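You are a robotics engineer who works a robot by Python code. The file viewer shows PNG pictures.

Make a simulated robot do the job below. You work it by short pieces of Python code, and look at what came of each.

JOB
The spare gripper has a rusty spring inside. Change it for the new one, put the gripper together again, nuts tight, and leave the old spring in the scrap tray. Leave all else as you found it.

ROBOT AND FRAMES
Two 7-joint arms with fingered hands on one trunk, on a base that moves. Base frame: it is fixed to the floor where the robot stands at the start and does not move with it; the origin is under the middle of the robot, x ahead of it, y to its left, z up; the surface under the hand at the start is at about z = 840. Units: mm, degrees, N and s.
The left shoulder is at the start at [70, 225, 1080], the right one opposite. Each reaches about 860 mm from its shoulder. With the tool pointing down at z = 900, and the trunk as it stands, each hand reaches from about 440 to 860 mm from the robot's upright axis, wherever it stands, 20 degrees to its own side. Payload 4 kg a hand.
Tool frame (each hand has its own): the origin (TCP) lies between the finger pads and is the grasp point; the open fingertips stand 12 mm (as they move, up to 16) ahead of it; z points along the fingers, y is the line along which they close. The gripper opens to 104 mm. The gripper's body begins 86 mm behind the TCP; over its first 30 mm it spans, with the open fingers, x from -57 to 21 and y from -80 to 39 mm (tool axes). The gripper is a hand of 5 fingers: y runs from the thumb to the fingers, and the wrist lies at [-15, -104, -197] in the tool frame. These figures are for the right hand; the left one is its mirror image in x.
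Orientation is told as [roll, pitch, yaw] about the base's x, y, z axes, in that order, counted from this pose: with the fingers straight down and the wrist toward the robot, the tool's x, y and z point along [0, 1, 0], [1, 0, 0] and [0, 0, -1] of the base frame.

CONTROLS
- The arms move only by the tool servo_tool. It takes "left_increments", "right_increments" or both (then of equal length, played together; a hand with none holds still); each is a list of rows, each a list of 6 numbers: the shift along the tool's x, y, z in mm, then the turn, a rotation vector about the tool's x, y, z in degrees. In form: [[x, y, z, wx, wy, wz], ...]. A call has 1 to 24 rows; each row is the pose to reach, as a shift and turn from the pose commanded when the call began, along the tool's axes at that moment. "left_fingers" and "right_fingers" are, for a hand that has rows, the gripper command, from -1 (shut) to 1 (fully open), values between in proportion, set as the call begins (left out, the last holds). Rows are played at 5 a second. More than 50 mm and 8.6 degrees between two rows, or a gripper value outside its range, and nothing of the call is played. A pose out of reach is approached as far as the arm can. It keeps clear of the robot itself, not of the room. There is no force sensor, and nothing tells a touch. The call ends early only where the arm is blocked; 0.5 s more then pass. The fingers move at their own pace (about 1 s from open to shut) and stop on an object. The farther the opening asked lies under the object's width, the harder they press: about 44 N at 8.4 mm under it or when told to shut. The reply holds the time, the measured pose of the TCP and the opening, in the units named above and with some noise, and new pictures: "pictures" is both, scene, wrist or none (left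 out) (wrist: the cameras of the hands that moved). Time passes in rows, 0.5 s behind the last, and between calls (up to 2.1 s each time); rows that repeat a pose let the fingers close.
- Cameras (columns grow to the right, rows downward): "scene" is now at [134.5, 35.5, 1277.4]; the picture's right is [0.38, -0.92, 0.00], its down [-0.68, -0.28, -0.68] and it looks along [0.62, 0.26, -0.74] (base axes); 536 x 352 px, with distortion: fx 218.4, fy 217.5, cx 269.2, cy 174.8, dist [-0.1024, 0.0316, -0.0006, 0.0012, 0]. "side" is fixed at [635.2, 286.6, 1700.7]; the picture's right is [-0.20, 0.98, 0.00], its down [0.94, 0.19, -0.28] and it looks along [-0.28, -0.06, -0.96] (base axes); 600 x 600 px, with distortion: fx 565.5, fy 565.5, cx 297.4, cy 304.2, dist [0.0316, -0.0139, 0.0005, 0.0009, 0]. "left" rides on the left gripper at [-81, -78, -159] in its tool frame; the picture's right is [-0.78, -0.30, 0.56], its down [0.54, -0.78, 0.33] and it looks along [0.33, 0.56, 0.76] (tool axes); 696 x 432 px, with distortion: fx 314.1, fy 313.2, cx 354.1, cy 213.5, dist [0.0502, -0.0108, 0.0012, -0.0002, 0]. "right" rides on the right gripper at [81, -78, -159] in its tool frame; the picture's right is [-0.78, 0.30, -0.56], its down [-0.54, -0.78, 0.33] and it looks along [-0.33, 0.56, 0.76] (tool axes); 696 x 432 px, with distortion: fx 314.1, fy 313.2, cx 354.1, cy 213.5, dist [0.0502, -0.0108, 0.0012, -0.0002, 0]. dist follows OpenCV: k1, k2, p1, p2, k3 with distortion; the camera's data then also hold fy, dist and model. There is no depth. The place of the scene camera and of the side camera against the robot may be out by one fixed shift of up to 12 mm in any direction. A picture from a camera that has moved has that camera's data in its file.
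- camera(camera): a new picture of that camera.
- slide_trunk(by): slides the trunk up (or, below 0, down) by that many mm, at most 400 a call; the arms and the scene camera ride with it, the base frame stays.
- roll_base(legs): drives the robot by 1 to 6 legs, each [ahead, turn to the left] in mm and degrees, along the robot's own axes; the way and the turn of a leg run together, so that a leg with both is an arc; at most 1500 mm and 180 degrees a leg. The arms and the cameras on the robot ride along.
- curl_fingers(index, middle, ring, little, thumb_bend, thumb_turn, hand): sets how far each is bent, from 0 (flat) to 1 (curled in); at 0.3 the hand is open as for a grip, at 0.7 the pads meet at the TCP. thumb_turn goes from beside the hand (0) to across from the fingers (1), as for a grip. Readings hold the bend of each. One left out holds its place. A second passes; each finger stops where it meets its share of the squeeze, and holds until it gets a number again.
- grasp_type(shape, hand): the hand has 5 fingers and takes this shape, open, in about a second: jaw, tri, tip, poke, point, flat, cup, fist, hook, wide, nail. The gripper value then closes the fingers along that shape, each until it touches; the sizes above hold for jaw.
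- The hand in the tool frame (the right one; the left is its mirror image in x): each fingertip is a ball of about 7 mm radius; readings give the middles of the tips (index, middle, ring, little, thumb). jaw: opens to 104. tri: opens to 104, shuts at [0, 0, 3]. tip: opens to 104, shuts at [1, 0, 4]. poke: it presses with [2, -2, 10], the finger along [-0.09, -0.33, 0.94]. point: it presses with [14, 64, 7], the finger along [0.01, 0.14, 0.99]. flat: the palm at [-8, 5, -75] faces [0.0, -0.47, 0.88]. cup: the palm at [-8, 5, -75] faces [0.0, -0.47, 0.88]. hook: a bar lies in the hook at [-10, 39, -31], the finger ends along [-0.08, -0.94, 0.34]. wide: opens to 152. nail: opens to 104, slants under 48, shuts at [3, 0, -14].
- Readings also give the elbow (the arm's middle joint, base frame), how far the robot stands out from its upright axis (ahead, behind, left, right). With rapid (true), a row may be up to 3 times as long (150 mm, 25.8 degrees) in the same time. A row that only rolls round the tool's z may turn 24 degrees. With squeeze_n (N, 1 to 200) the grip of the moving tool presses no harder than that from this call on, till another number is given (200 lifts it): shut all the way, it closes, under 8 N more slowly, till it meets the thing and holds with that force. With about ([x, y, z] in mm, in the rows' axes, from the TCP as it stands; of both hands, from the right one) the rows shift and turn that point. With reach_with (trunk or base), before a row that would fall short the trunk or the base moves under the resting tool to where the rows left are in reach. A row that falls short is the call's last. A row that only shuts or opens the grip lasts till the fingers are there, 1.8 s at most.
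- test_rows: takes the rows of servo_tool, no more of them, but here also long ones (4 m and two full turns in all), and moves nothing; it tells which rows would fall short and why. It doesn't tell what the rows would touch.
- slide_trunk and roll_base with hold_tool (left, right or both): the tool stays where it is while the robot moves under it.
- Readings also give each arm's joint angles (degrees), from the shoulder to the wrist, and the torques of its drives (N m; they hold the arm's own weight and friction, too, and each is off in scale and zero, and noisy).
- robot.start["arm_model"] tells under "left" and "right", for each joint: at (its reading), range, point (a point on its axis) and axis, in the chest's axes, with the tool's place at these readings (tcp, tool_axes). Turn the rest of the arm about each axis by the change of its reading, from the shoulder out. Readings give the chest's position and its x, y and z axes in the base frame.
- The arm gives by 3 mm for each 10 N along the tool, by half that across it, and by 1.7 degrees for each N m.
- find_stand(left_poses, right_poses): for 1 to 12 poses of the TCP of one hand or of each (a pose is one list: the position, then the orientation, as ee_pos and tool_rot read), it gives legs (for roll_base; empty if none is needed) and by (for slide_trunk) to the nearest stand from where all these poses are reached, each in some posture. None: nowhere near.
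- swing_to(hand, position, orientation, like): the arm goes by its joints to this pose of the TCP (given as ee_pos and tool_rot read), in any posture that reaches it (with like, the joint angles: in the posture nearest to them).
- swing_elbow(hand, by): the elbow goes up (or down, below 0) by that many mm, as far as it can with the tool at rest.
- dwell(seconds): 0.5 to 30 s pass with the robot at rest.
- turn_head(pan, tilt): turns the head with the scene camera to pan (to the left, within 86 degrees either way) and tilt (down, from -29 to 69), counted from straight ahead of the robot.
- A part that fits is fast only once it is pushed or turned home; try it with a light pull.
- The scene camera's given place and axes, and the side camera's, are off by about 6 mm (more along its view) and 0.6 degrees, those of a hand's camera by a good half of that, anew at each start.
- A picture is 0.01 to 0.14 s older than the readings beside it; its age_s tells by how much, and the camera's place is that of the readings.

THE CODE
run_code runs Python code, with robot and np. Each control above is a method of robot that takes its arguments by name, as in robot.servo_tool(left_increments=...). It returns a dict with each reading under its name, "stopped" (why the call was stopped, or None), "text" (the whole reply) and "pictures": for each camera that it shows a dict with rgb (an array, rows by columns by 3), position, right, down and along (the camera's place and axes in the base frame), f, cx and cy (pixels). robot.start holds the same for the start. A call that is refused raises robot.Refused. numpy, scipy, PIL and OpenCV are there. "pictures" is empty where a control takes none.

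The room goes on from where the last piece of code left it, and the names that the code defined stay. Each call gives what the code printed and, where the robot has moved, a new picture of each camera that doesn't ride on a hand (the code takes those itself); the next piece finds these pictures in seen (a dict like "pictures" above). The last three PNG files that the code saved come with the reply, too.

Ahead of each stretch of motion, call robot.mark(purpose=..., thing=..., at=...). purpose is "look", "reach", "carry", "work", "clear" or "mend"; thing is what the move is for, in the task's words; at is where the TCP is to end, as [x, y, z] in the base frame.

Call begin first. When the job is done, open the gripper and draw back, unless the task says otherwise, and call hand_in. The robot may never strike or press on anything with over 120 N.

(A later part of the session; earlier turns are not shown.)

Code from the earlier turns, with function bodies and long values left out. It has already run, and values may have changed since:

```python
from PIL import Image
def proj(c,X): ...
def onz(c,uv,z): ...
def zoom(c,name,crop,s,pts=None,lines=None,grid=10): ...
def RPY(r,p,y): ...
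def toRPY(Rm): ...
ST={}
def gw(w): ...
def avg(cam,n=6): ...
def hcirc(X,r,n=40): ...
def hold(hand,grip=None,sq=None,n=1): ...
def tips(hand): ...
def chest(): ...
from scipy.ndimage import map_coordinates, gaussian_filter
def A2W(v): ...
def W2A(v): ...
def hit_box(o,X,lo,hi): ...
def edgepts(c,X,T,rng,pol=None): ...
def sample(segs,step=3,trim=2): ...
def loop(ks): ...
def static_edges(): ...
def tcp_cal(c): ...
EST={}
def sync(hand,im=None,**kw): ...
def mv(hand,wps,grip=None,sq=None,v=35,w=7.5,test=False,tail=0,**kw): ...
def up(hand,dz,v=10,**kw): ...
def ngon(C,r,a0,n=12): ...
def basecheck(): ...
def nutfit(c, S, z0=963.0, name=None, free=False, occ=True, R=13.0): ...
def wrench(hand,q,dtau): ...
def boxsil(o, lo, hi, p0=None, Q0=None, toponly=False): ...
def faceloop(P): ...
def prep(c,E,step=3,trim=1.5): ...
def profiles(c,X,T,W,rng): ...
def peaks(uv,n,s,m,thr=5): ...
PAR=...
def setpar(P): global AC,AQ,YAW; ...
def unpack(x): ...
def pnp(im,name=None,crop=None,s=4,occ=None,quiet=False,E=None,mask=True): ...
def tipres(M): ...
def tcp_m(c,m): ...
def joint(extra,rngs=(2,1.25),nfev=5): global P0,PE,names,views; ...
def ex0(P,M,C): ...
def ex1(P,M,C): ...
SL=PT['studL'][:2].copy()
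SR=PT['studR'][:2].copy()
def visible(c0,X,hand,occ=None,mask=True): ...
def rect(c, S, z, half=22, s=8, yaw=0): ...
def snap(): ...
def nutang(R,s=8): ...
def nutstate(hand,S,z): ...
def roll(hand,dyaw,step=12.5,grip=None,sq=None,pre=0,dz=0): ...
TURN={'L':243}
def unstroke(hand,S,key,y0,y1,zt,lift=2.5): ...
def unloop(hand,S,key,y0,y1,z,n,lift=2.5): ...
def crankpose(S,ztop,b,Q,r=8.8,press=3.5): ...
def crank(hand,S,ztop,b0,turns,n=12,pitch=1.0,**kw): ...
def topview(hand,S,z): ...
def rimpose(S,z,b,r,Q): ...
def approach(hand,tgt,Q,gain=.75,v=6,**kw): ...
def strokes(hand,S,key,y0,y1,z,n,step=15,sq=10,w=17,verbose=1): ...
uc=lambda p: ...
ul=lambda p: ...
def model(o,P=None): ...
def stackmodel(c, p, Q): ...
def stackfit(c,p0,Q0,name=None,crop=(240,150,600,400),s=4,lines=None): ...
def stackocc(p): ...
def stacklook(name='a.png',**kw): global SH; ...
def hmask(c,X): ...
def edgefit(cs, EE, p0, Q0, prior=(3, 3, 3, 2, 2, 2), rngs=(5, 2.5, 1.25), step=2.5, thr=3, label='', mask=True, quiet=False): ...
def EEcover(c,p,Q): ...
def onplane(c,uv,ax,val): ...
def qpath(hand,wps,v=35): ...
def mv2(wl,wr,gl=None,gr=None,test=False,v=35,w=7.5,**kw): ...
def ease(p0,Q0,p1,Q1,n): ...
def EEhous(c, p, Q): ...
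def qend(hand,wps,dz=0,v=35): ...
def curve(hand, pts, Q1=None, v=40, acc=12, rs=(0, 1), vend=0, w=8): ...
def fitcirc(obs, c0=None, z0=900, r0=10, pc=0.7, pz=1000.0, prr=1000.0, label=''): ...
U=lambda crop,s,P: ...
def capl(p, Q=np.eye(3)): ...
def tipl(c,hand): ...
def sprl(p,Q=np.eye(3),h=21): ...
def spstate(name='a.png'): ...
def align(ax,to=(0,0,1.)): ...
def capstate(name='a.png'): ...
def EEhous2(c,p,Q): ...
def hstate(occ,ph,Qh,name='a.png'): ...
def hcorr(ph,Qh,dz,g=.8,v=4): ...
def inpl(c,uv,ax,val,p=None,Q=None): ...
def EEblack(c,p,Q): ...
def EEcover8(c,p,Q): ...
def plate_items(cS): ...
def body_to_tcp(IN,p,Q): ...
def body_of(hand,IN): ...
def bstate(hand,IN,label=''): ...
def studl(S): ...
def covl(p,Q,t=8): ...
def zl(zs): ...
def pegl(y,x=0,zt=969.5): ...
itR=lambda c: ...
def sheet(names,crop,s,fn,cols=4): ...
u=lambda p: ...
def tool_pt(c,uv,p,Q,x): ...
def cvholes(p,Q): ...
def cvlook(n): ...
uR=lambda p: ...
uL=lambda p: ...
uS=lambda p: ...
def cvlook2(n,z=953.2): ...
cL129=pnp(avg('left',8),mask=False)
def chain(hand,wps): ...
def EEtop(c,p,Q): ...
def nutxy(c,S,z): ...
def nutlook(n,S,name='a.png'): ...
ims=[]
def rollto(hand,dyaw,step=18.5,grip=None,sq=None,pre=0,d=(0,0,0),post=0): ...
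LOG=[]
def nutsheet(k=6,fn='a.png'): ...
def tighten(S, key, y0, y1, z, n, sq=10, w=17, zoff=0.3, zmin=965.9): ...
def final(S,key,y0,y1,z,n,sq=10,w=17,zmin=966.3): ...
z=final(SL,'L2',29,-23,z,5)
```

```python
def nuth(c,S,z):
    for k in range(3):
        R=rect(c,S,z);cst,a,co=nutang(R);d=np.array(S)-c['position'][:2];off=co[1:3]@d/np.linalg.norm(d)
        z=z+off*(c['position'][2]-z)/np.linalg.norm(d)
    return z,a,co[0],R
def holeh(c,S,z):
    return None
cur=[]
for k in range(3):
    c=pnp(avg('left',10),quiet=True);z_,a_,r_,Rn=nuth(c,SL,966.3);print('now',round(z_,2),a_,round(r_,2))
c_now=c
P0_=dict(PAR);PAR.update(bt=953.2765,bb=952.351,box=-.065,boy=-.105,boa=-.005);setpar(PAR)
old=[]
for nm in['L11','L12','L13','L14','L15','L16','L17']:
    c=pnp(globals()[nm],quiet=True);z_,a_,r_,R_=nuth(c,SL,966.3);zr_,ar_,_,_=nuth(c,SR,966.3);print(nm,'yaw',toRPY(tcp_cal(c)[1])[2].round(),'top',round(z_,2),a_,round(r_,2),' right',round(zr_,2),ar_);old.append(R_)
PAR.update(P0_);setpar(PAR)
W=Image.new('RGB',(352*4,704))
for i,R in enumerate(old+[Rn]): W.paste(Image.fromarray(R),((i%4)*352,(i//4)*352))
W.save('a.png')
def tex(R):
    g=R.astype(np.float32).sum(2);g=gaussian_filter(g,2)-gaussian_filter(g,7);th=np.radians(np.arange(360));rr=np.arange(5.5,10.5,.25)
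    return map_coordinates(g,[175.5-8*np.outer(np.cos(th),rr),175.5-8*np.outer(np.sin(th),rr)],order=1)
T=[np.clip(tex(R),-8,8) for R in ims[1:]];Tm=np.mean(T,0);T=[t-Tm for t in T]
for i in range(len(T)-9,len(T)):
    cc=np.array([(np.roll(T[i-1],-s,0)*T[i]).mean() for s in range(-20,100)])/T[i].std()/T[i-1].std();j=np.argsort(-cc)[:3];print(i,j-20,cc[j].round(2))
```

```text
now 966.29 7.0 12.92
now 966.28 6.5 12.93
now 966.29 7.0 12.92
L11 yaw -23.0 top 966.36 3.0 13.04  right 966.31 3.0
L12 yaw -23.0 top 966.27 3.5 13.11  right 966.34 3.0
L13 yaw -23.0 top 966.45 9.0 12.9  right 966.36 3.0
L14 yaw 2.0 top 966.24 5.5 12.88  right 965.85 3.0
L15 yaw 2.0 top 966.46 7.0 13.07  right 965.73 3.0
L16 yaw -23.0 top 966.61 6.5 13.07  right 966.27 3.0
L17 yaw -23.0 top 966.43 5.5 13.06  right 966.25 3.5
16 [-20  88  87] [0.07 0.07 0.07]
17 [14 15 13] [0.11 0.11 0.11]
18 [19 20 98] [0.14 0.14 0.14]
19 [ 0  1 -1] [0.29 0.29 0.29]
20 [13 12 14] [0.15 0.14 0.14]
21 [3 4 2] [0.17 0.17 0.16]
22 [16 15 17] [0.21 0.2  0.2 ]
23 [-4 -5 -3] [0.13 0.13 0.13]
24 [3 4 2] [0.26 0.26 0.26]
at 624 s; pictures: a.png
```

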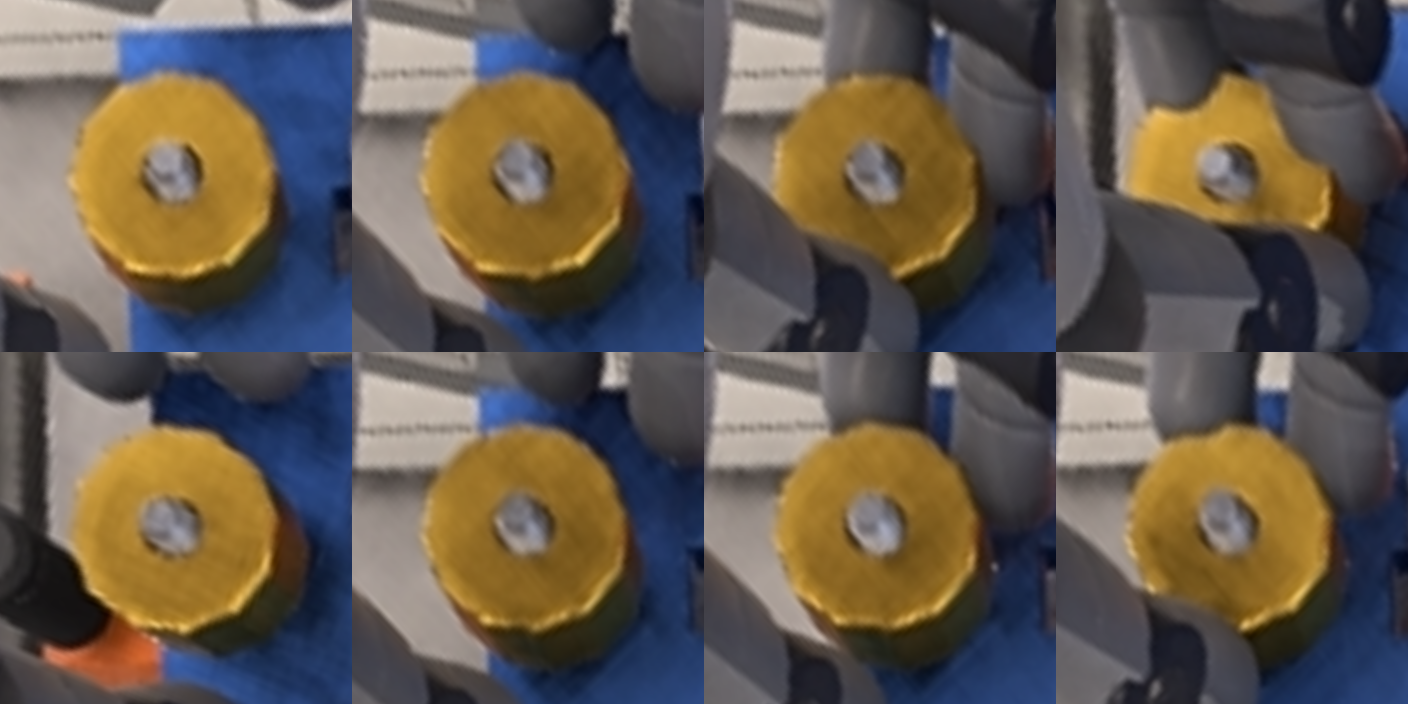

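```python
def snug(S,y0,y1,sq,w=14,zt=966.0,step=8):
    c=pnp(avg('left',6),quiet=True);p,Q=tcp_cal(c);e=np.r_[p[:2]-S,p[2]-zt];d=-np.clip(e,-1.5,1.5)*[.4,.4,.7]
    y=toRPY(EST['left'][1])[2]
    rollto('left',y0-y1,grip=gw(33),pre=1,d=d)
    c=pnp(avg('left',8),quiet=True);z_,a0,r_,R0=nuth(c,S,966.3);print('open: tcp',tcp_cal(c)[0]-[*S,0],toRPY(tcp_cal(c)[1])[2].round(1),'top',round(z_,2),'ang',a0);ims.append(R0)
    rollto('left',y1-y0,step=step,grip=gw(w),sq=sq,pre=2)
    c=pnp(avg('left',8),quiet=True);z_,a1,r_,R1=nuth(c,S,966.3);print('end: tcp',tcp_cal(c)[0]-[*S,0],toRPY(tcp_cal(c)[1])[2].round(1),'top',round(z_,2),'ang',a1);ims.append(R1);tips('left')
snug(SL,-3,-23,20);nutsheet(2)
```

```text
open: tcp [ -0.46  -0.06 966.95] -3.0 top 966.75 ang 9.0
end: tcp [  0.05   0.53 966.35] -22.7 top 966.19 ang 5.0
tips [[-8.4, 16.2, 3.7], [10.1, 14.0, 2.9], [24.1, -7.0, -64.3], [36.8, -6.7, -68.9], [-4.2, -15.9, 2.5]] w 18.5 tq [15.65, -0.1, 9.1, 2.1, 0.63, 0.61, 0.16]
at 628 s; pictures: scene, side, a.png
```

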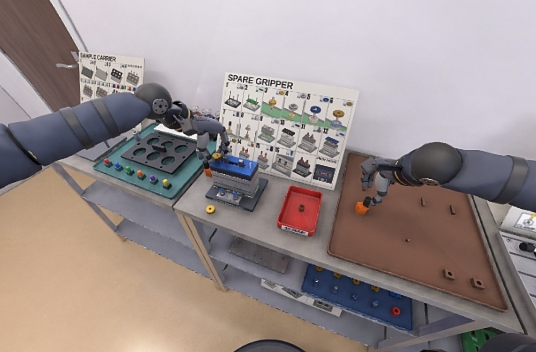

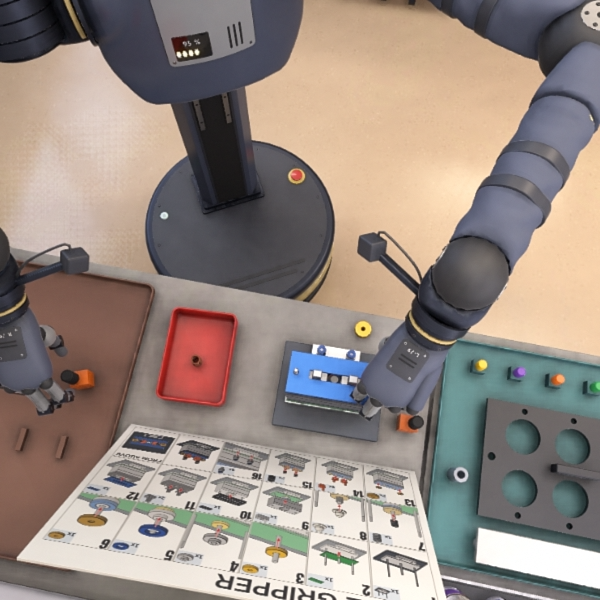

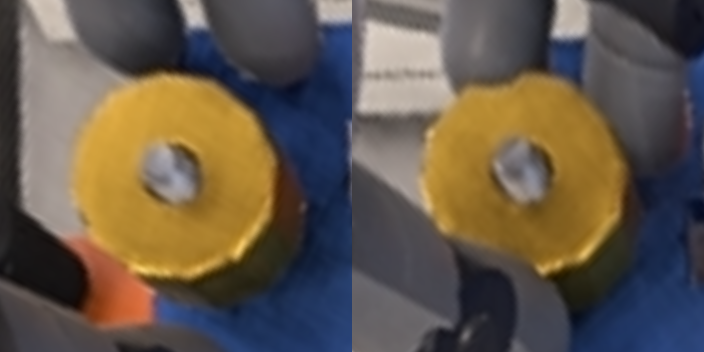

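```python
snug(SL,22,-23,22,step=9)
hold('left',gw(34),n=2)
c=pnp(avg('left',10),quiet=True);z_,a_,r_,R_=nuth(c,SL,966.3);print('released: top',round(z_,2),'ang',a_,ST['left_grip_width']);ims.append(R_);nutsheet(3)
```

```text
open: tcp [ -0.38  -0.55 966.7 ] 22.1 top 966.79 ang 5.5
end: tcp [ -0.52  -2.27 966.18] -22.9 top 966.37 ang 27.0
tips [[-7.9, 14.2, 2.3], [10.3, 16.1, 1.8], [25.4, -4.1, -65.0], [36.8, -4.4, -71.0], [-6.1, -14.8, 1.7]] w 17.9 tq [17.08, 0.63, 9.74, -0.51, -0.46, 1.31, 0.07]
released: top 966.38 ang 27.5 36.1
at 635 s; pictures: scene, side, a.png
```

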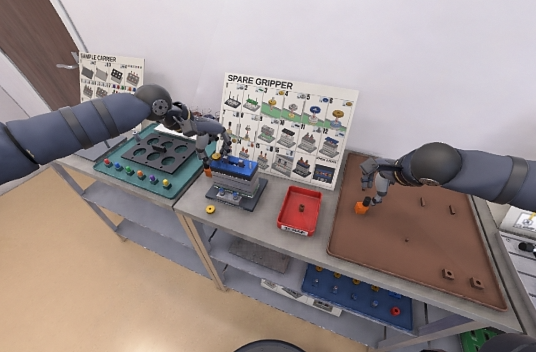

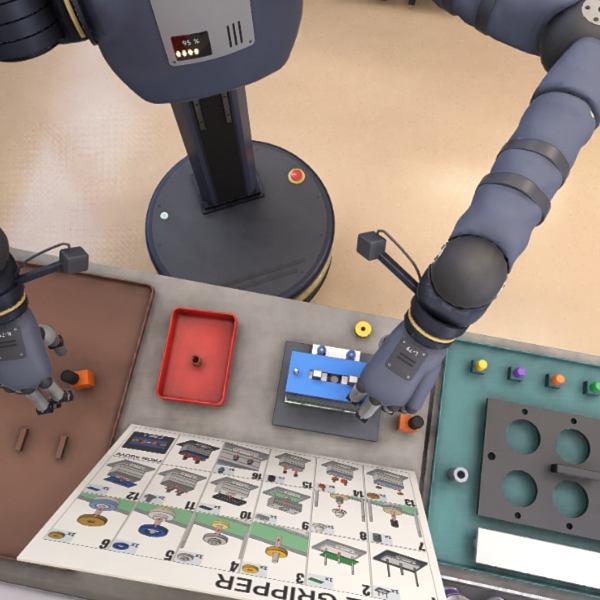

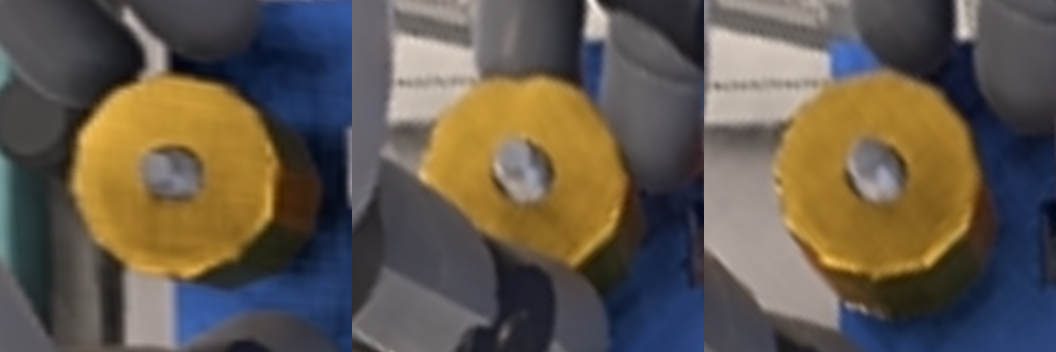

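```python
c=pnp(avg('side',6),occ=[((-130,15,900),(60,140,1200))],mask=False)
snug(SL,22,-23,26,step=9,zt=965.8)
hold('left',gw(34),n=2)
c=pnp(avg('left',10),quiet=True);z_,a_,r_,R_=nuth(c,SL,966.3);print('released: top',round(z_,2),'ang',a_,ST['left_grip_width']);ims.append(R_);nutsheet(3)
c=pnp(avg('side',6),occ=[((-130,15,900),(60,140,1200))],mask=False)
```

```text
pnp side n 181 / 199 med|res| 0.11 d [ 0.14 -0.1  -0.09  0.01  0.01  0.01]
open: tcp [ -0.2    0.51 966.11] 22.0 top 966.83 ang 29.0
end: tcp [ -0.05   1.12 964.85] -22.9 top 966.74 ang 17.5
tips [[-10.1, 12.4, 3.2], [9.3, 10.9, 1.4], [25.2, -4.1, -66.4], [36.6, -5.4, -70.9], [-5.8, -12.6, 1.9]] w 14.1 tq [16.69, -0.78, 10.35, 0.66, 0.6, 0.99, 0.21]
released: top 966.36 ang 18.5 35.1
pnp side n 182 / 199 med|res| 0.1 d [ 0.15 -0.08 -0.08  0.01  0.01  0.01]
at 640 s; pictures: scene, side, a.png
```

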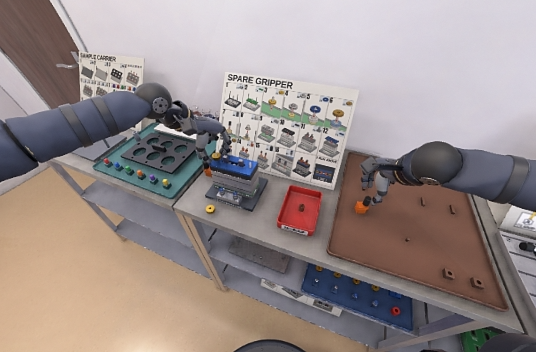

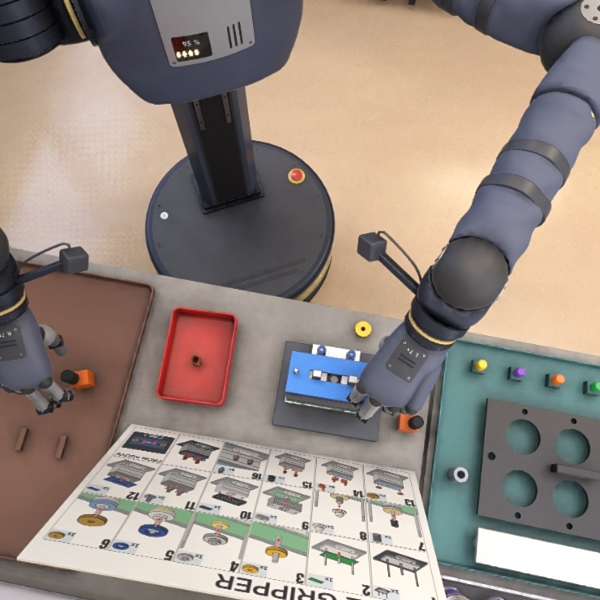

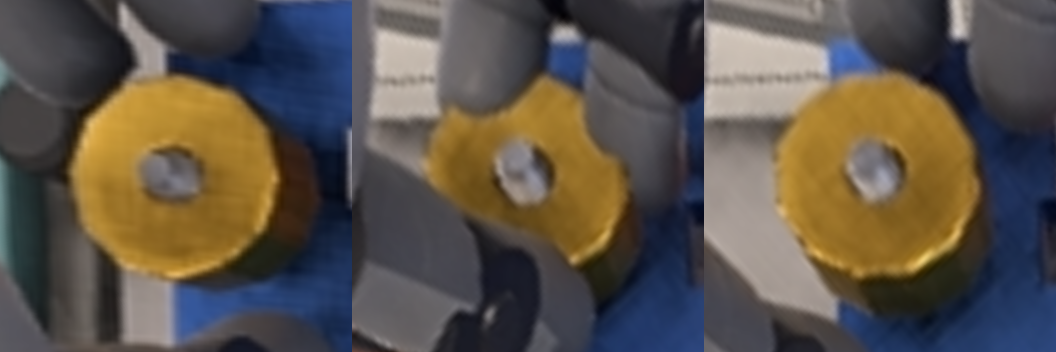

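```python
def tipoff(R):
    # top edge of the grey stud tip against the yellow nut, along the view direction, relative to the nut's centre (mm)
    cst,a,co=nutang(R);cx=175.5-8*co[2];cy=175.5-8*co[1]
    img=gaussian_filter(R.astype(np.float32),(1.5,1.5,0));B=img[...,2]
    m=np.clip((B-70)/50,0,1);yy,xx=np.mgrid[:352,:352];m=m*(np.hypot(xx-175.5,yy-175.5)<50)
    u=np.array([-.46,-.89]);s=((xx-cx)*u[0]+(yy-cy)*u[1])/8
    ss=np.arange(-6,7,.05);pr=map_coordinates(B,[np.add.outer(cy+8*ss*u[1],np.arange(-6,7)*u[0]),np.add.outer(cx+8*ss*u[0],-np.arange(-6,7)*u[1])],order=1).mean(1)
    g=-np.gradient(gaussian_filter(pr,3));i=np.argmax(np.where(ss>1,g,-9))
    return ss[i],m.sum()/64,a
for i,R in enumerate(ims):
    if i>=12: print(i,np.round(tipoff(R),2))
for nm,R in zip(['L11','L12','L13','L14','L15','L16','L17'],old): print(nm,np.round(tipoff(R),2))
W=Image.new('RGB',(1600,800))
for i,R in enumerate([ims[17],ims[19],ims[21],ims[24],ims[-4],ims[-1],old[1],old[2]]): W.paste(Image.fromarray(R[126:226,126:226]).resize((400,400),Image.BICUBIC),((i%4)*400,(i//4)*400))
W.save('a.png')
```

```text
12 [ 3.35 21.3  20.5 ]
13 [ 3.05 22.97  1.  ]
14 [ 3.25 26.5  21.5 ]
15 [ 3.25 22.4  17.5 ]
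16 [ 3.65 30.39  0.5 ]
17 [ 3.3  27.08 23.  ]
18 [ 5.2  28.29 16.5 ]
19 [ 4.9 32.5 19. ]
20 [ 5.15 32.19 18.5 ]
21 [ 5.15 33.22 29.  ]
22 [ 5.75 29.92  4.5 ]
23 [ 4.1  33.32 25.  ]
24 [ 5.25 36.78  5.  ]
25 [ 4.95 32.35  5.5 ]
26 [ 4.95 34.7   9.  ]
27 [ 3.95 29.53  5.  ]
28 [ 3.1  24.63  5.5 ]
29 [ 5.4  36.99 27.  ]
30 [ 1.05 32.12 27.5 ]
31 [ 3.15 19.87 29.  ]
32 [ 4.85 32.35 17.5 ]
33 [ 5.45 32.69 18.5 ]
L11 [ 5.2  33.53  3.  ]
L12 [ 5.3  30.88  3.5 ]
L13 [ 4.3  27.14  9.  ]
L14 [ 3.4  27.56  5.5 ]
L15 [ 3.75 32.26  7.  ]
L16 [ 3.95 27.6   6.5 ]
L17 [ 4.9  35.15  5.5 ]
at 640 s; pictures: a.png
```

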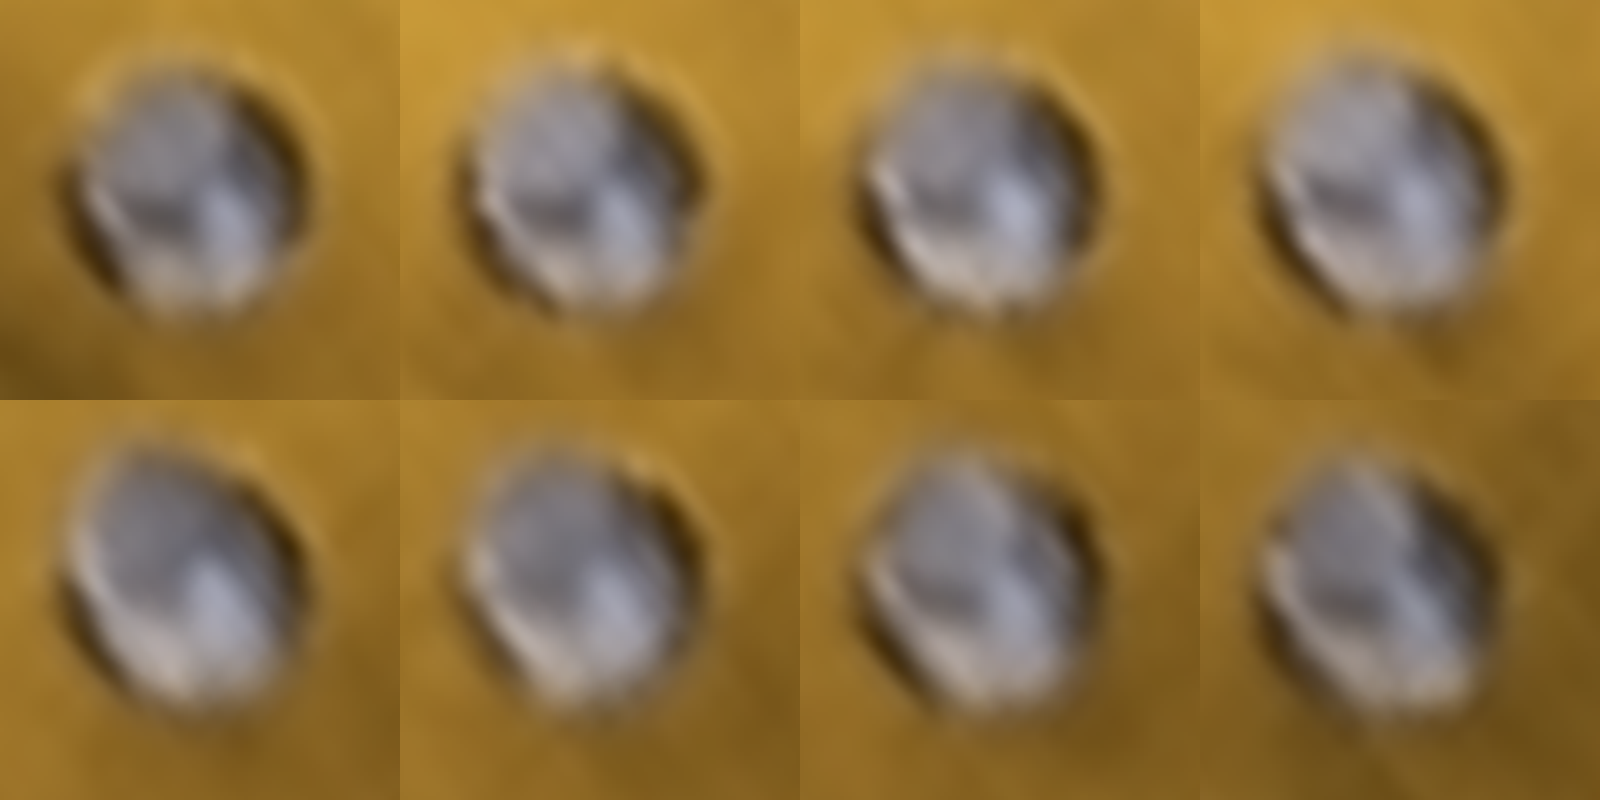

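```python
cL140=sync('left');pt,Qt=EST['left']
NR=np.array([404.1,344.8]);robot.mark(purpose='reach',thing='right nut',at=[404.1,344.8,854])
wp=curve('left',[pt+[0,0,22],(470,361,996),(425,352,965),(*NR+[1.5,1],905),(*NR+[1,0],871)],RPY(0,0,46),v=30,acc=10,rs=(.1,.9))
print([(w[0].round().tolist(),toRPY(w[1])[2].round()) for w in wp])
if mv('left',wp,test=True):
    mv('left',wp,sq=10)
    L141=avg('left',8);cL141=sync('left',L141);N1=nutxy(cL141,NR,853.2)
    pt,Qt=EST['left'];tp=[pt+Qt@np.array(t) for t in ST['left_fingertips']];tips('left')
    zoom(cL141,'a.png',(270,170,470,370),4,lines=[hcirc((*N1,853.2),13),hcirc((*N1,853.2),3.3)])
    for z in(852,853,854): print(z,onz(cL141,proj(cL141,[(*N1,853.2)])[0],z),onz(cL129,proj(cL129,[(*N_r,854.6)])[0],z))
```

```text
pnp left n 224 / 224 med|res| 0.09 d [-1.2  -0.59 -0.29 -0.01  0.02 -0.03]
  sync left [504.22 363.33 965.6 ] [ -0.04  -0.03 -23.05] asm [ -0.46  51.89 965.6 ]
[([504.0, 363.0, 972.0], np.float64(-23.0)), ([504.0, 363.0, 984.0], np.float64(-23.0)), ([490.0, 363.0, 994.0], np.float64(-16.0)), ([472.0, 361.0, 996.0], np.float64(-9.0)), ([454.0, 359.0, 991.0], np.float64(-1.0)), ([439.0, 355.0, 981.0], np.float64(6.0)), ([426.0, 352.0, 967.0], np.float64(14.0)), ([417.0, 350.0, 951.0], np.float64(22.0)), ([411.0, 348.0, 933.0], np.float64(29.0)), ([406.0, 346.0, 915.0], np.float64(37.0)), ([405.0, 345.0, 897.0], np.float64(44.0)), ([405.0, 345.0, 884.0], np.float64(46.0)), ([405.0, 345.0, 875.0], np.float64(46.0)), ([405.0, 345.0, 871.0], np.float64(46.0))]
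21 every row is in reach
left fingertips at the last pose, as now bent (base frame): [[429.0, 357.0, 867.0], [416.0, 370.0, 867.0], [383.0, 359.0, 927.0], [374.0, 366.0, 933.0], [390.0, 328.0, 868.0]]
left est [405.1 344.8 871. ] [ 0.  0. 46.] meas-est [ 1.    2.07 -0.42] [-0.2  -0.26 -0.15] w 35.0 t 645.0
pnp left n 203 / 240 med|res| 0.17 d [-1.97  0.11 -0.57 -0.01 -0.1  -0.01]
  sync left [405.03 347.11 870.26] [-0.29 -0.32 45.84] asm [-100.16   39.2   870.26]
  nut at [404.11 344.5 ] ang 4.5 R 12.85 cost 0.7
tips [[-8.9, 24.3, 3.8], [9.0, 24.6, 3.2], [24.4, -6.7, -55.3], [35.7, -7.9, -61.8], [-1.2, -23.9, 3.4]] w 35.0 tq [13.69, -0.19, 7.48, 0.62, -0.78, -0.15, 0.14]
852 [404.07 345.28 852.  ] [404.09 343.96 852.  ]
853 [404.1  344.63 853.  ] [403.94 344.43 853.  ]
854 [404.14 343.99 854.  ] [403.79 344.89 854.  ]
at 645 s; pictures: scene, side, a.png
```

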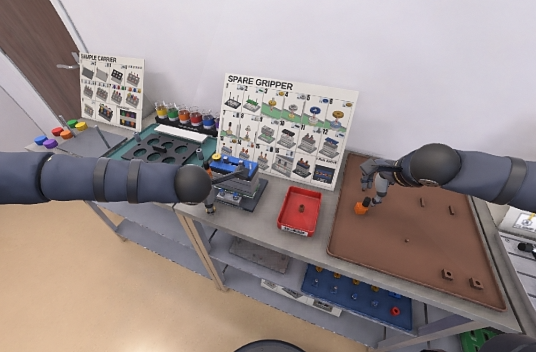

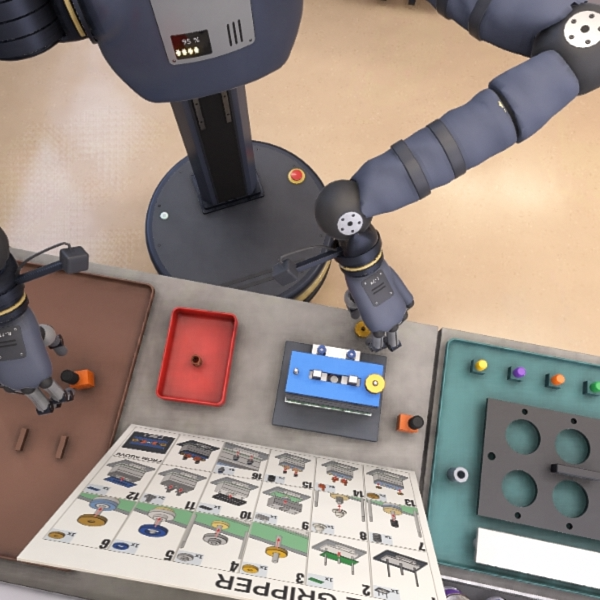

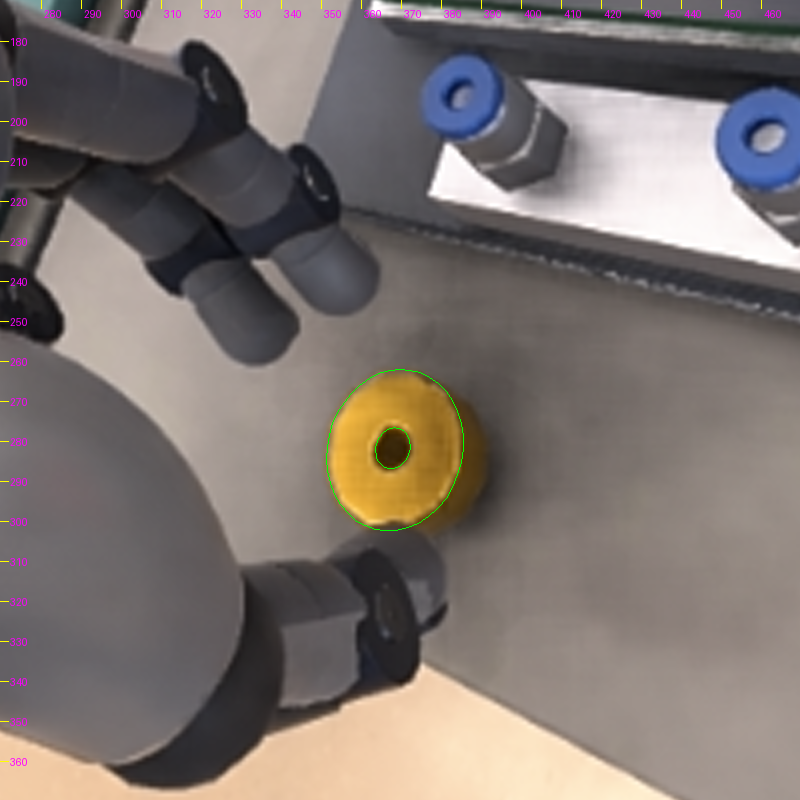

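```python
approach('left',(404.1,344.5,853.8),RPY(0,0,48),gain=.8,v=6)
cL142=sync('left');N1=nutxy(cL142,NR,853.2);pt,Qt=EST['left'];e=pt-[*N1,853.9];print('tcp-nut',e)
if np.linalg.norm(e)<3.5:
    mv('left',[(pt-e*.7,Qt,3)],grip=gw(17),sq=10,tail=3);tips('left')
    L143=avg('left',8);cL143=sync('left',L143);N1=nutxy(cL143,NR,853.2);pt,Qt=EST['left'];NUTin=Qt.T@(np.r_[N1,853.2]-pt);print('nut in tool',NUTin)
    zoom(cL143,'a.png',(300,215,420,335),6,lines=[hcirc((*N1,853.2),13),hcirc((*N1,853.2),3.3)])
```

```text
left est [404.29 345.02 853.8 ] [ 0.  0. 48.] meas-est [ 0.93 -1.26  1.25] [ 0.44 -0.13 -0.2 ] w 35.0 t 646.0
pnp left n 169 / 187 med|res| 0.19 d [-2.05  1.86 -0.77 -0.02 -0.1   0.07]
  sync left [404.09 345.31 853.76] [ 0.35 -0.18 47.87] asm [-101.17   37.43  853.76]
  nut at [403.95 344.54] ang 3.5 R 12.9 cost 0.52
tcp-nut [ 0.14  0.77 -0.14]
left est [403.99 344.77 853.86] [ 0.35 -0.18 47.87] meas-est [ 1.85 -1.14  0.27] [0.05 0.19 0.  ] w 20.6 t 647.8
tips [[-8.9, 16.0, 2.8], [8.7, 15.8, 4.0], [24.6, -6.7, -61.7], [36.6, -7.6, -67.3], [-0.4, -17.0, 2.6]] w 20.6 tq [14.62, 0.65, 8.1, 0.46, -0.72, -0.29, 0.11]
pnp left n 169 / 185 med|res| 0.21 d [-1.9   1.34 -0.93  0.02 -0.1   0.03]
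  sync left [404.21 344.45 853.45] [ 0.34 -0.07 47.9 ] asm [-101.08   36.57  853.45]
  nut at [403.72 343.95] ang 4.0 R 12.77 cost 0.99
nut in tool [ 0.02 -0.7   0.25]
at 648 s; pictures: scene, side, a.png
```

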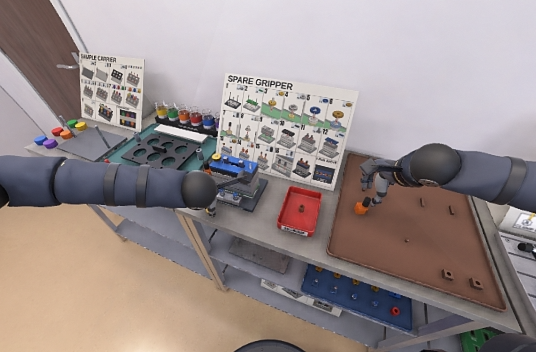

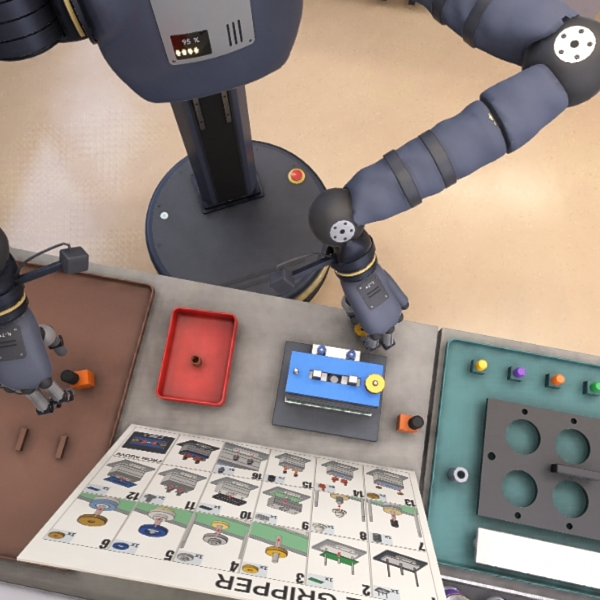

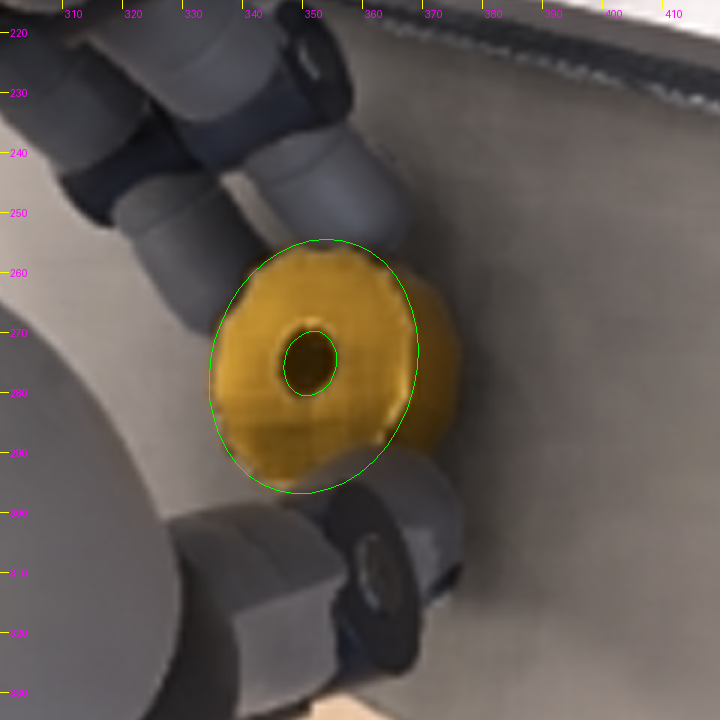

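```python
QN=RPY(0,0,25);pN=np.r_[SR,985.5]-QN@NUTin
robot.mark(purpose='carry',thing='right nut onto its stud',at=[float(SR[0]),float(SR[1]),971])
wp=curve('left',[pt+[0,0,30],(412,330,945),(450,292,992),pN+[-8,4,8],pN],QN,v=32,acc=8,rs=(.2,.95))
print(np.array([w[0] for w in wp]).round().tolist())
if mv('left',wp,test=True):
    mv('left',wp);tips('left');N,N2=nutlook(144,SR)
```

```text
[[404.0, 344.0, 861.0], [404.0, 344.0, 875.0], [405.0, 343.0, 897.0], [408.0, 337.0, 926.0], [414.0, 327.0, 953.0], [427.0, 313.0, 975.0], [445.0, 296.0, 991.0], [466.0, 282.0, 993.0], [484.0, 272.0, 994.0], [498.0, 265.0, 994.0], [506.0, 261.0, 990.0], [509.0, 260.0, 986.0]]
12 every row is in reach
left fingertips at the last pose, as now bent (base frame): [[528.0, 259.0, 984.0], [520.0, 275.0, 983.0], [493.0, 280.0, 1050.0], [488.0, 290.0, 1055.0], [494.0, 253.0, 984.0]]
left est [509.   259.74 985.75] [ 0.  0. 25.] meas-est [ 0.28 -1.35  1.45] [-0.13  0.47  0.01] w 20.2 t 650.6
tips [[-7.9, 16.0, 2.2], [9.0, 16.8, 3.8], [24.8, -4.0, -64.8], [36.4, -5.1, -71.1], [-0.4, -17.0, 2.6]] w 20.2 tq [15.68, 1.3, 8.7, -1.01, -0.79, 0.31, 0.14]
pnp left n 140 / 142 med|res| 0.15 d [-0.73 -0.06  0.15  0.01  0.02 -0.01]
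  sync left [508.48 258.04 986.95] [-0.11  0.48 25.  ] asm [  0.08 -53.47 986.95]
  nut at [508.01 257.66] ang 11.0 R 12.72 cost 1.75
  nut pred-stud [ -0.52  -1.7  986.71] seen-stud [-0.35 -1.8 ]
at 651 s; pictures: scene, side, a.png
```

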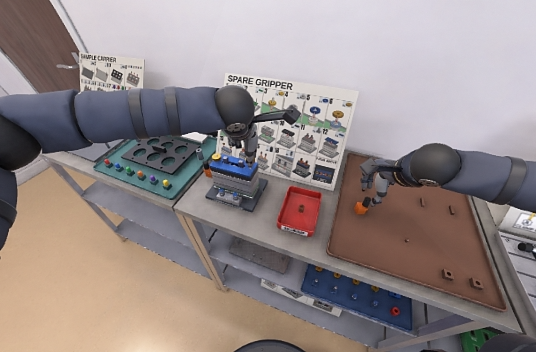

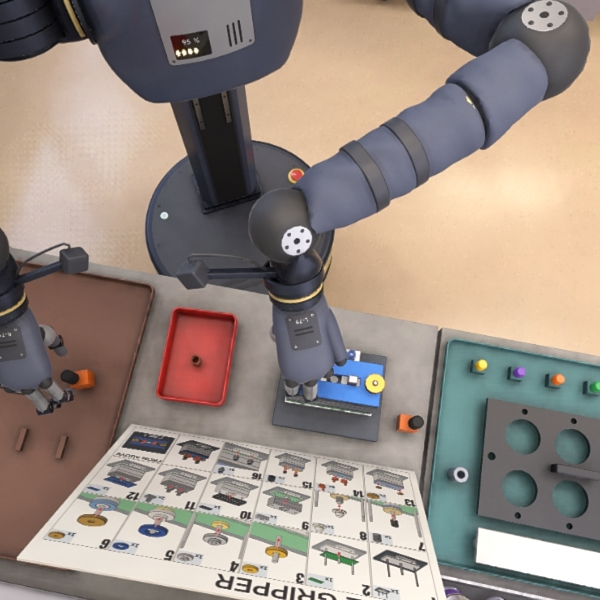

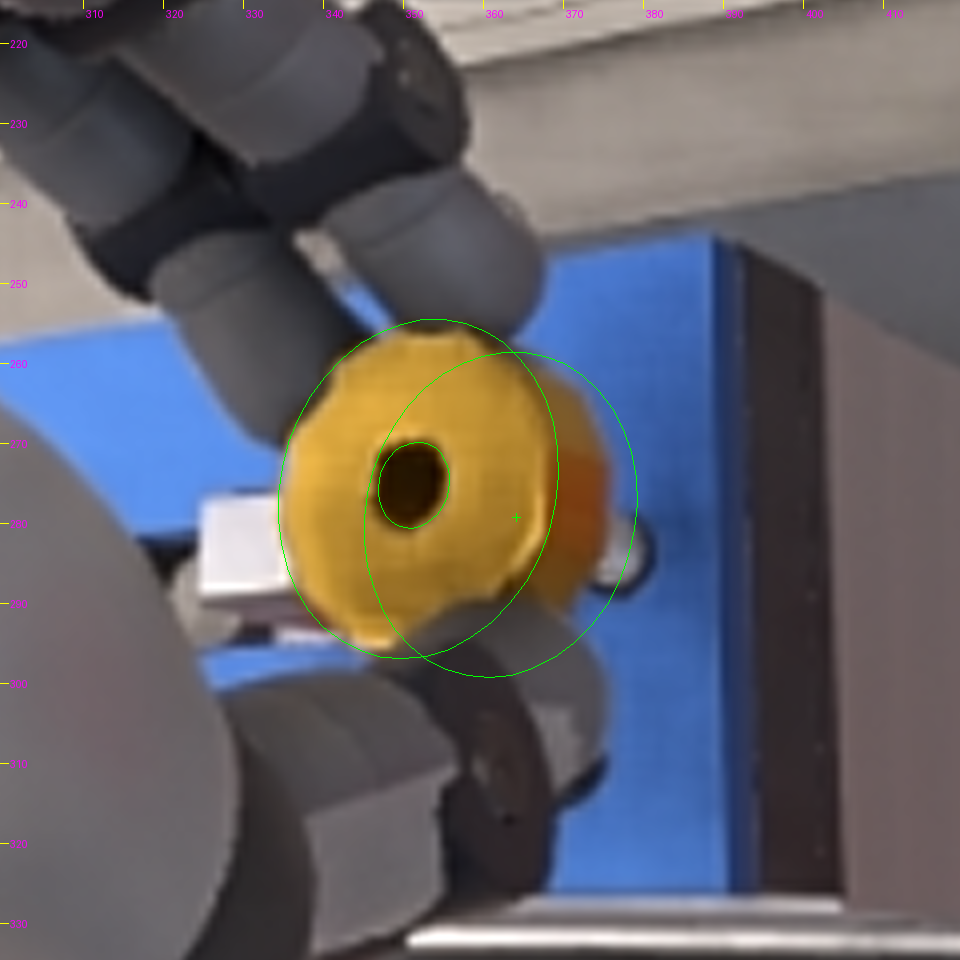

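```python
pt,Qt=EST['left'];e=(N[:2]+N2)/2-SR
mv('left',[(pt+[*(-.75*e),-3.7],RPY(0,0,25),3)])
N,N2=nutlook(145,SR)
```

```text
left est [508.81 259.35 983.25] [ 0.  0. 25.] meas-est [0.9  0.32 0.2 ] [-0.2  -0.06  0.02] w 20.2 t 651.2
pnp left n 143 / 143 med|res| 0.1 d [-0.76  1.48 -0.03  0.02  0.01 -0.  ]
  sync left [508.94 259.96 983.39] [-0.18 -0.05 25.02] asm [  0.6  -51.57 983.39]
  nut at [508.66 259.71] ang 12.0 R 12.54 cost 1.79
  nut pred-stud [ -0.06   0.22 983.15] seen-stud [0.3  0.25]
at 651 s; pictures: scene, side, a.png
```

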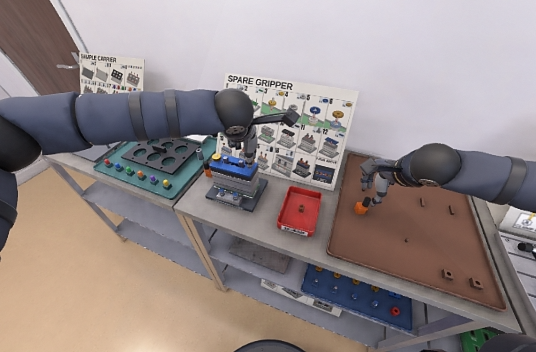

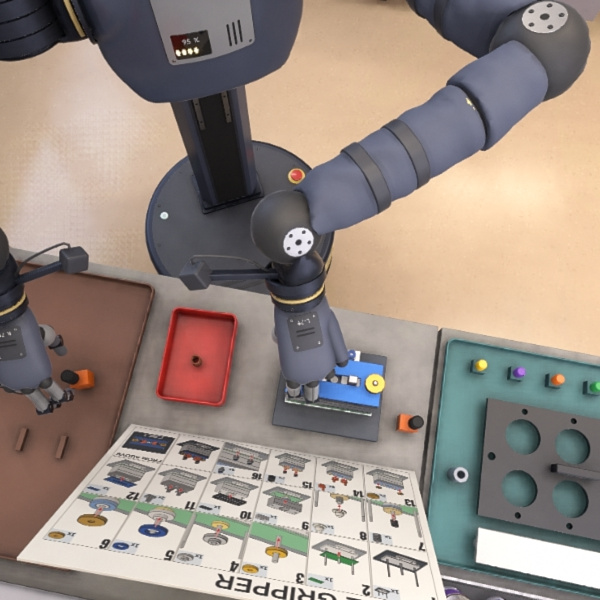

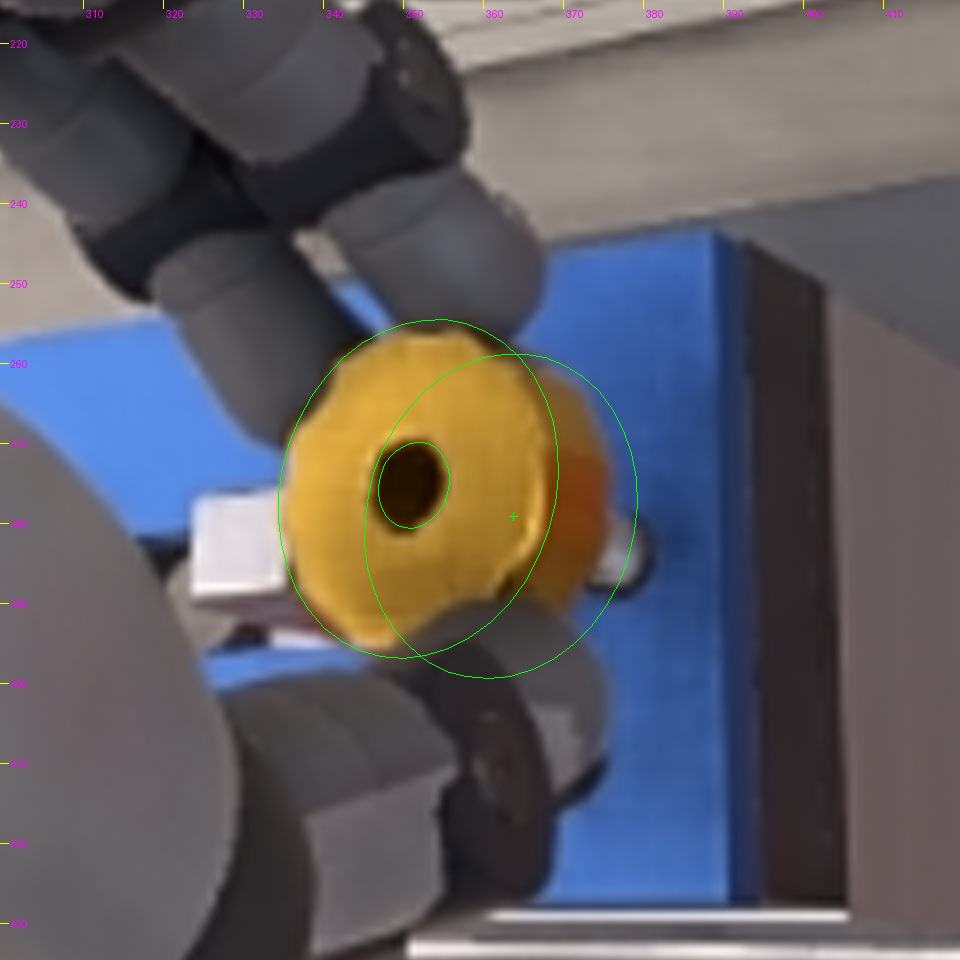

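```python
pt,Qt=EST['left']
mv('left',[(pt+[-.1,-.2,-5],Qt,2.5),(pt+[-.1,-.2,-14],Qt,3)]);tips('left')
N,N2=nutlook(146,SR)
z,p=nutstate('left',SR,N[2])
```

```text
left est [508.84 259.76 969.39] [-0.18 -0.05 25.02] meas-est [ 0.92 -0.15  1.23] [ 0.03 -0.22 -0.01] w 19.4 t 652.8
tips [[-8.4, 15.2, 3.8], [9.3, 15.1, 3.0], [24.8, -4.0, -64.8], [36.4, -5.1, -71.1], [-0.4, -17.0, 2.6]] w 19.4 tq [13.27, 1.62, 6.46, -1.13, -0.83, -0.15, 0.1]
pnp left n 128 / 130 med|res| 0.16 d [-1.38 -0.14 -0.98 -0.01  0.03 -0.01]
  sync left [508.57 259.33 970.35] [-0.14 -0.23 24.99] asm [  0.21 -52.19 970.35]
  nut at [508.07 259.28] ang 10.5 R 12.93 cost 1.27
  nut pred-stud [ -0.43  -0.41 970.1 ] seen-stud [-0.28 -0.18]
   tcp-stud [  0.21  -0.13 970.34] yaw 25.0 nut ang 11.5 top 969.78 R 12.92 off [-0.13  0.03] cost 1.5 w 19.4
at 653 s; pictures: scene, side, a.png
```

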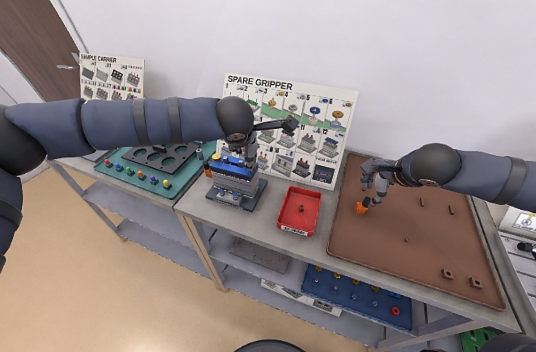

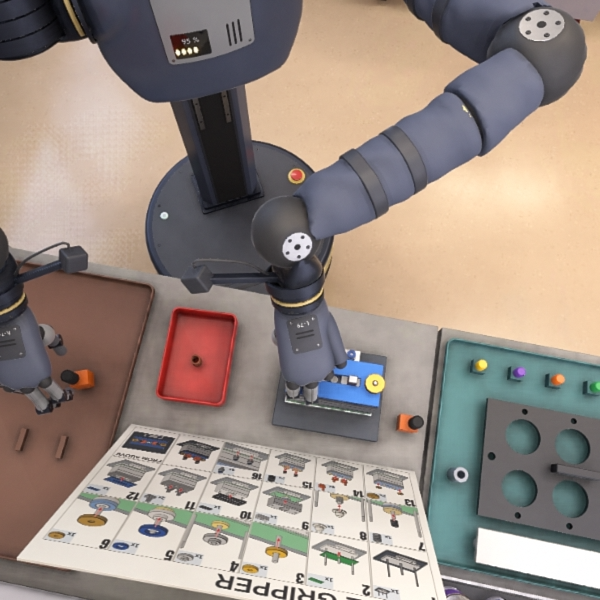

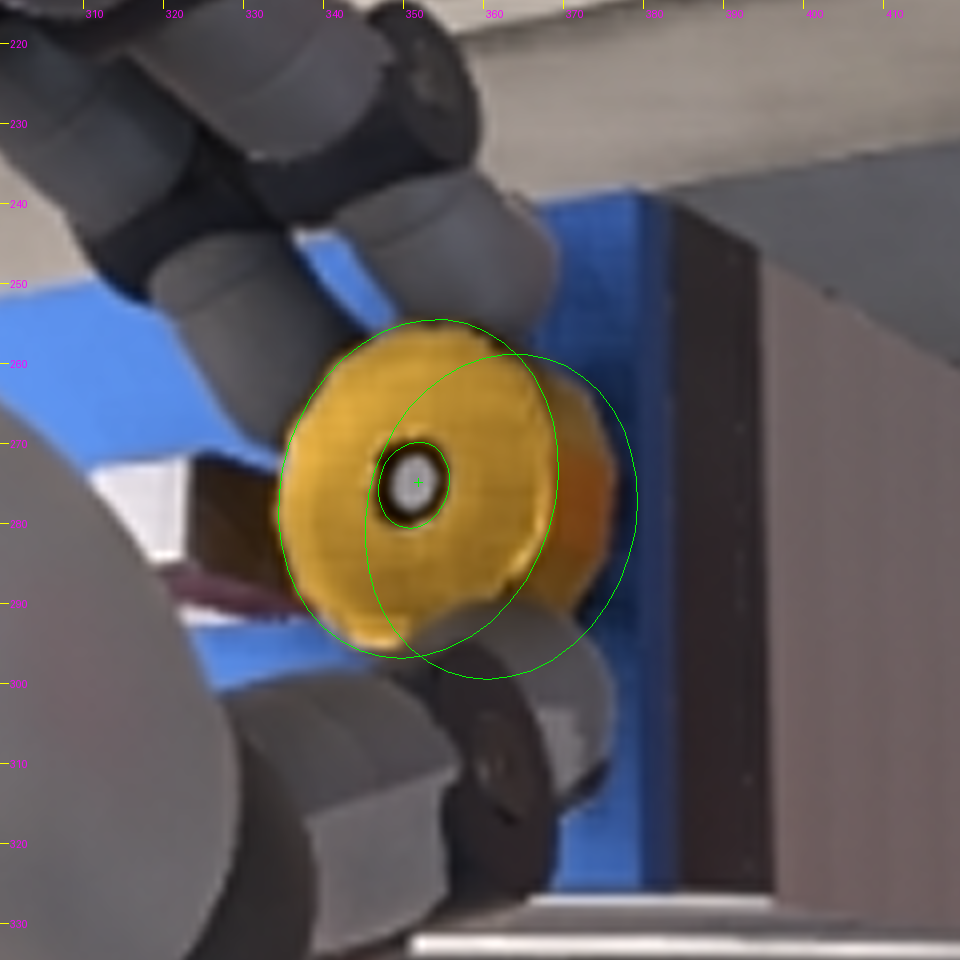

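```python
robot.mark(purpose='work',thing='right nut: screw it tight',at=[float(SR[0]),float(SR[1]),966.5])
TURN['R2']=0;ims=[]
rollto('left',-72,step=12.5);TURN['R2']+=69
z,p=nutstate('left',SR,970.1);LOG.append(('R2',69,z,*p))
z=tighten(SR,'R2',26,-47,z,6);nutsheet(7)
```

```text
tcp-stud [  0.43   0.37 970.95] yaw -46.8 nut ang 1.5 top 970.11 R 12.93 off [0.   0.29] cost 1.13 w 19.0
   tcp-stud [  0.59   0.32 968.95] yaw -46.9 nut ang 28.5 top 970.06 R 13.04 off [0.01 0.29] cost 0.87 w 20.3
   tcp-stud [  0.06   0.74 969.34] yaw -46.8 nut ang 25.0 top 969.92 R 13.04 off [-0.    0.45] cost 0.95 w 21.8
   tcp-stud [  0.52   0.15 970.34] yaw -46.7 nut ang 21.5 top 969.47 R 12.9 off [0.01 0.25] cost 1.19 w 22.1
   tcp-stud [  0.08   0.62 970.02] yaw -46.8 nut ang 8.5 top 969.48 R 13.02 off [-0.01  0.33] cost 0.74 w 21.4
   tcp-stud [ -0.05  -0.78 969.4 ] yaw -46.6 nut ang 29.0 top 969.45 R 13.02 off [-0.01  0.43] cost 0.97 w 19.8
   tcp-stud [  0.14  -0.62 969.98] yaw -46.9 nut ang 29.0 top 968.73 R 12.82 off [0.01 0.11] cost 1.04 w 21.6
total 465 683.6 [89.5, 22.4, -86.0, 81.2, 101.8, -58.1, -21.6]
at 684 s; pictures: scene, side, a.png
```

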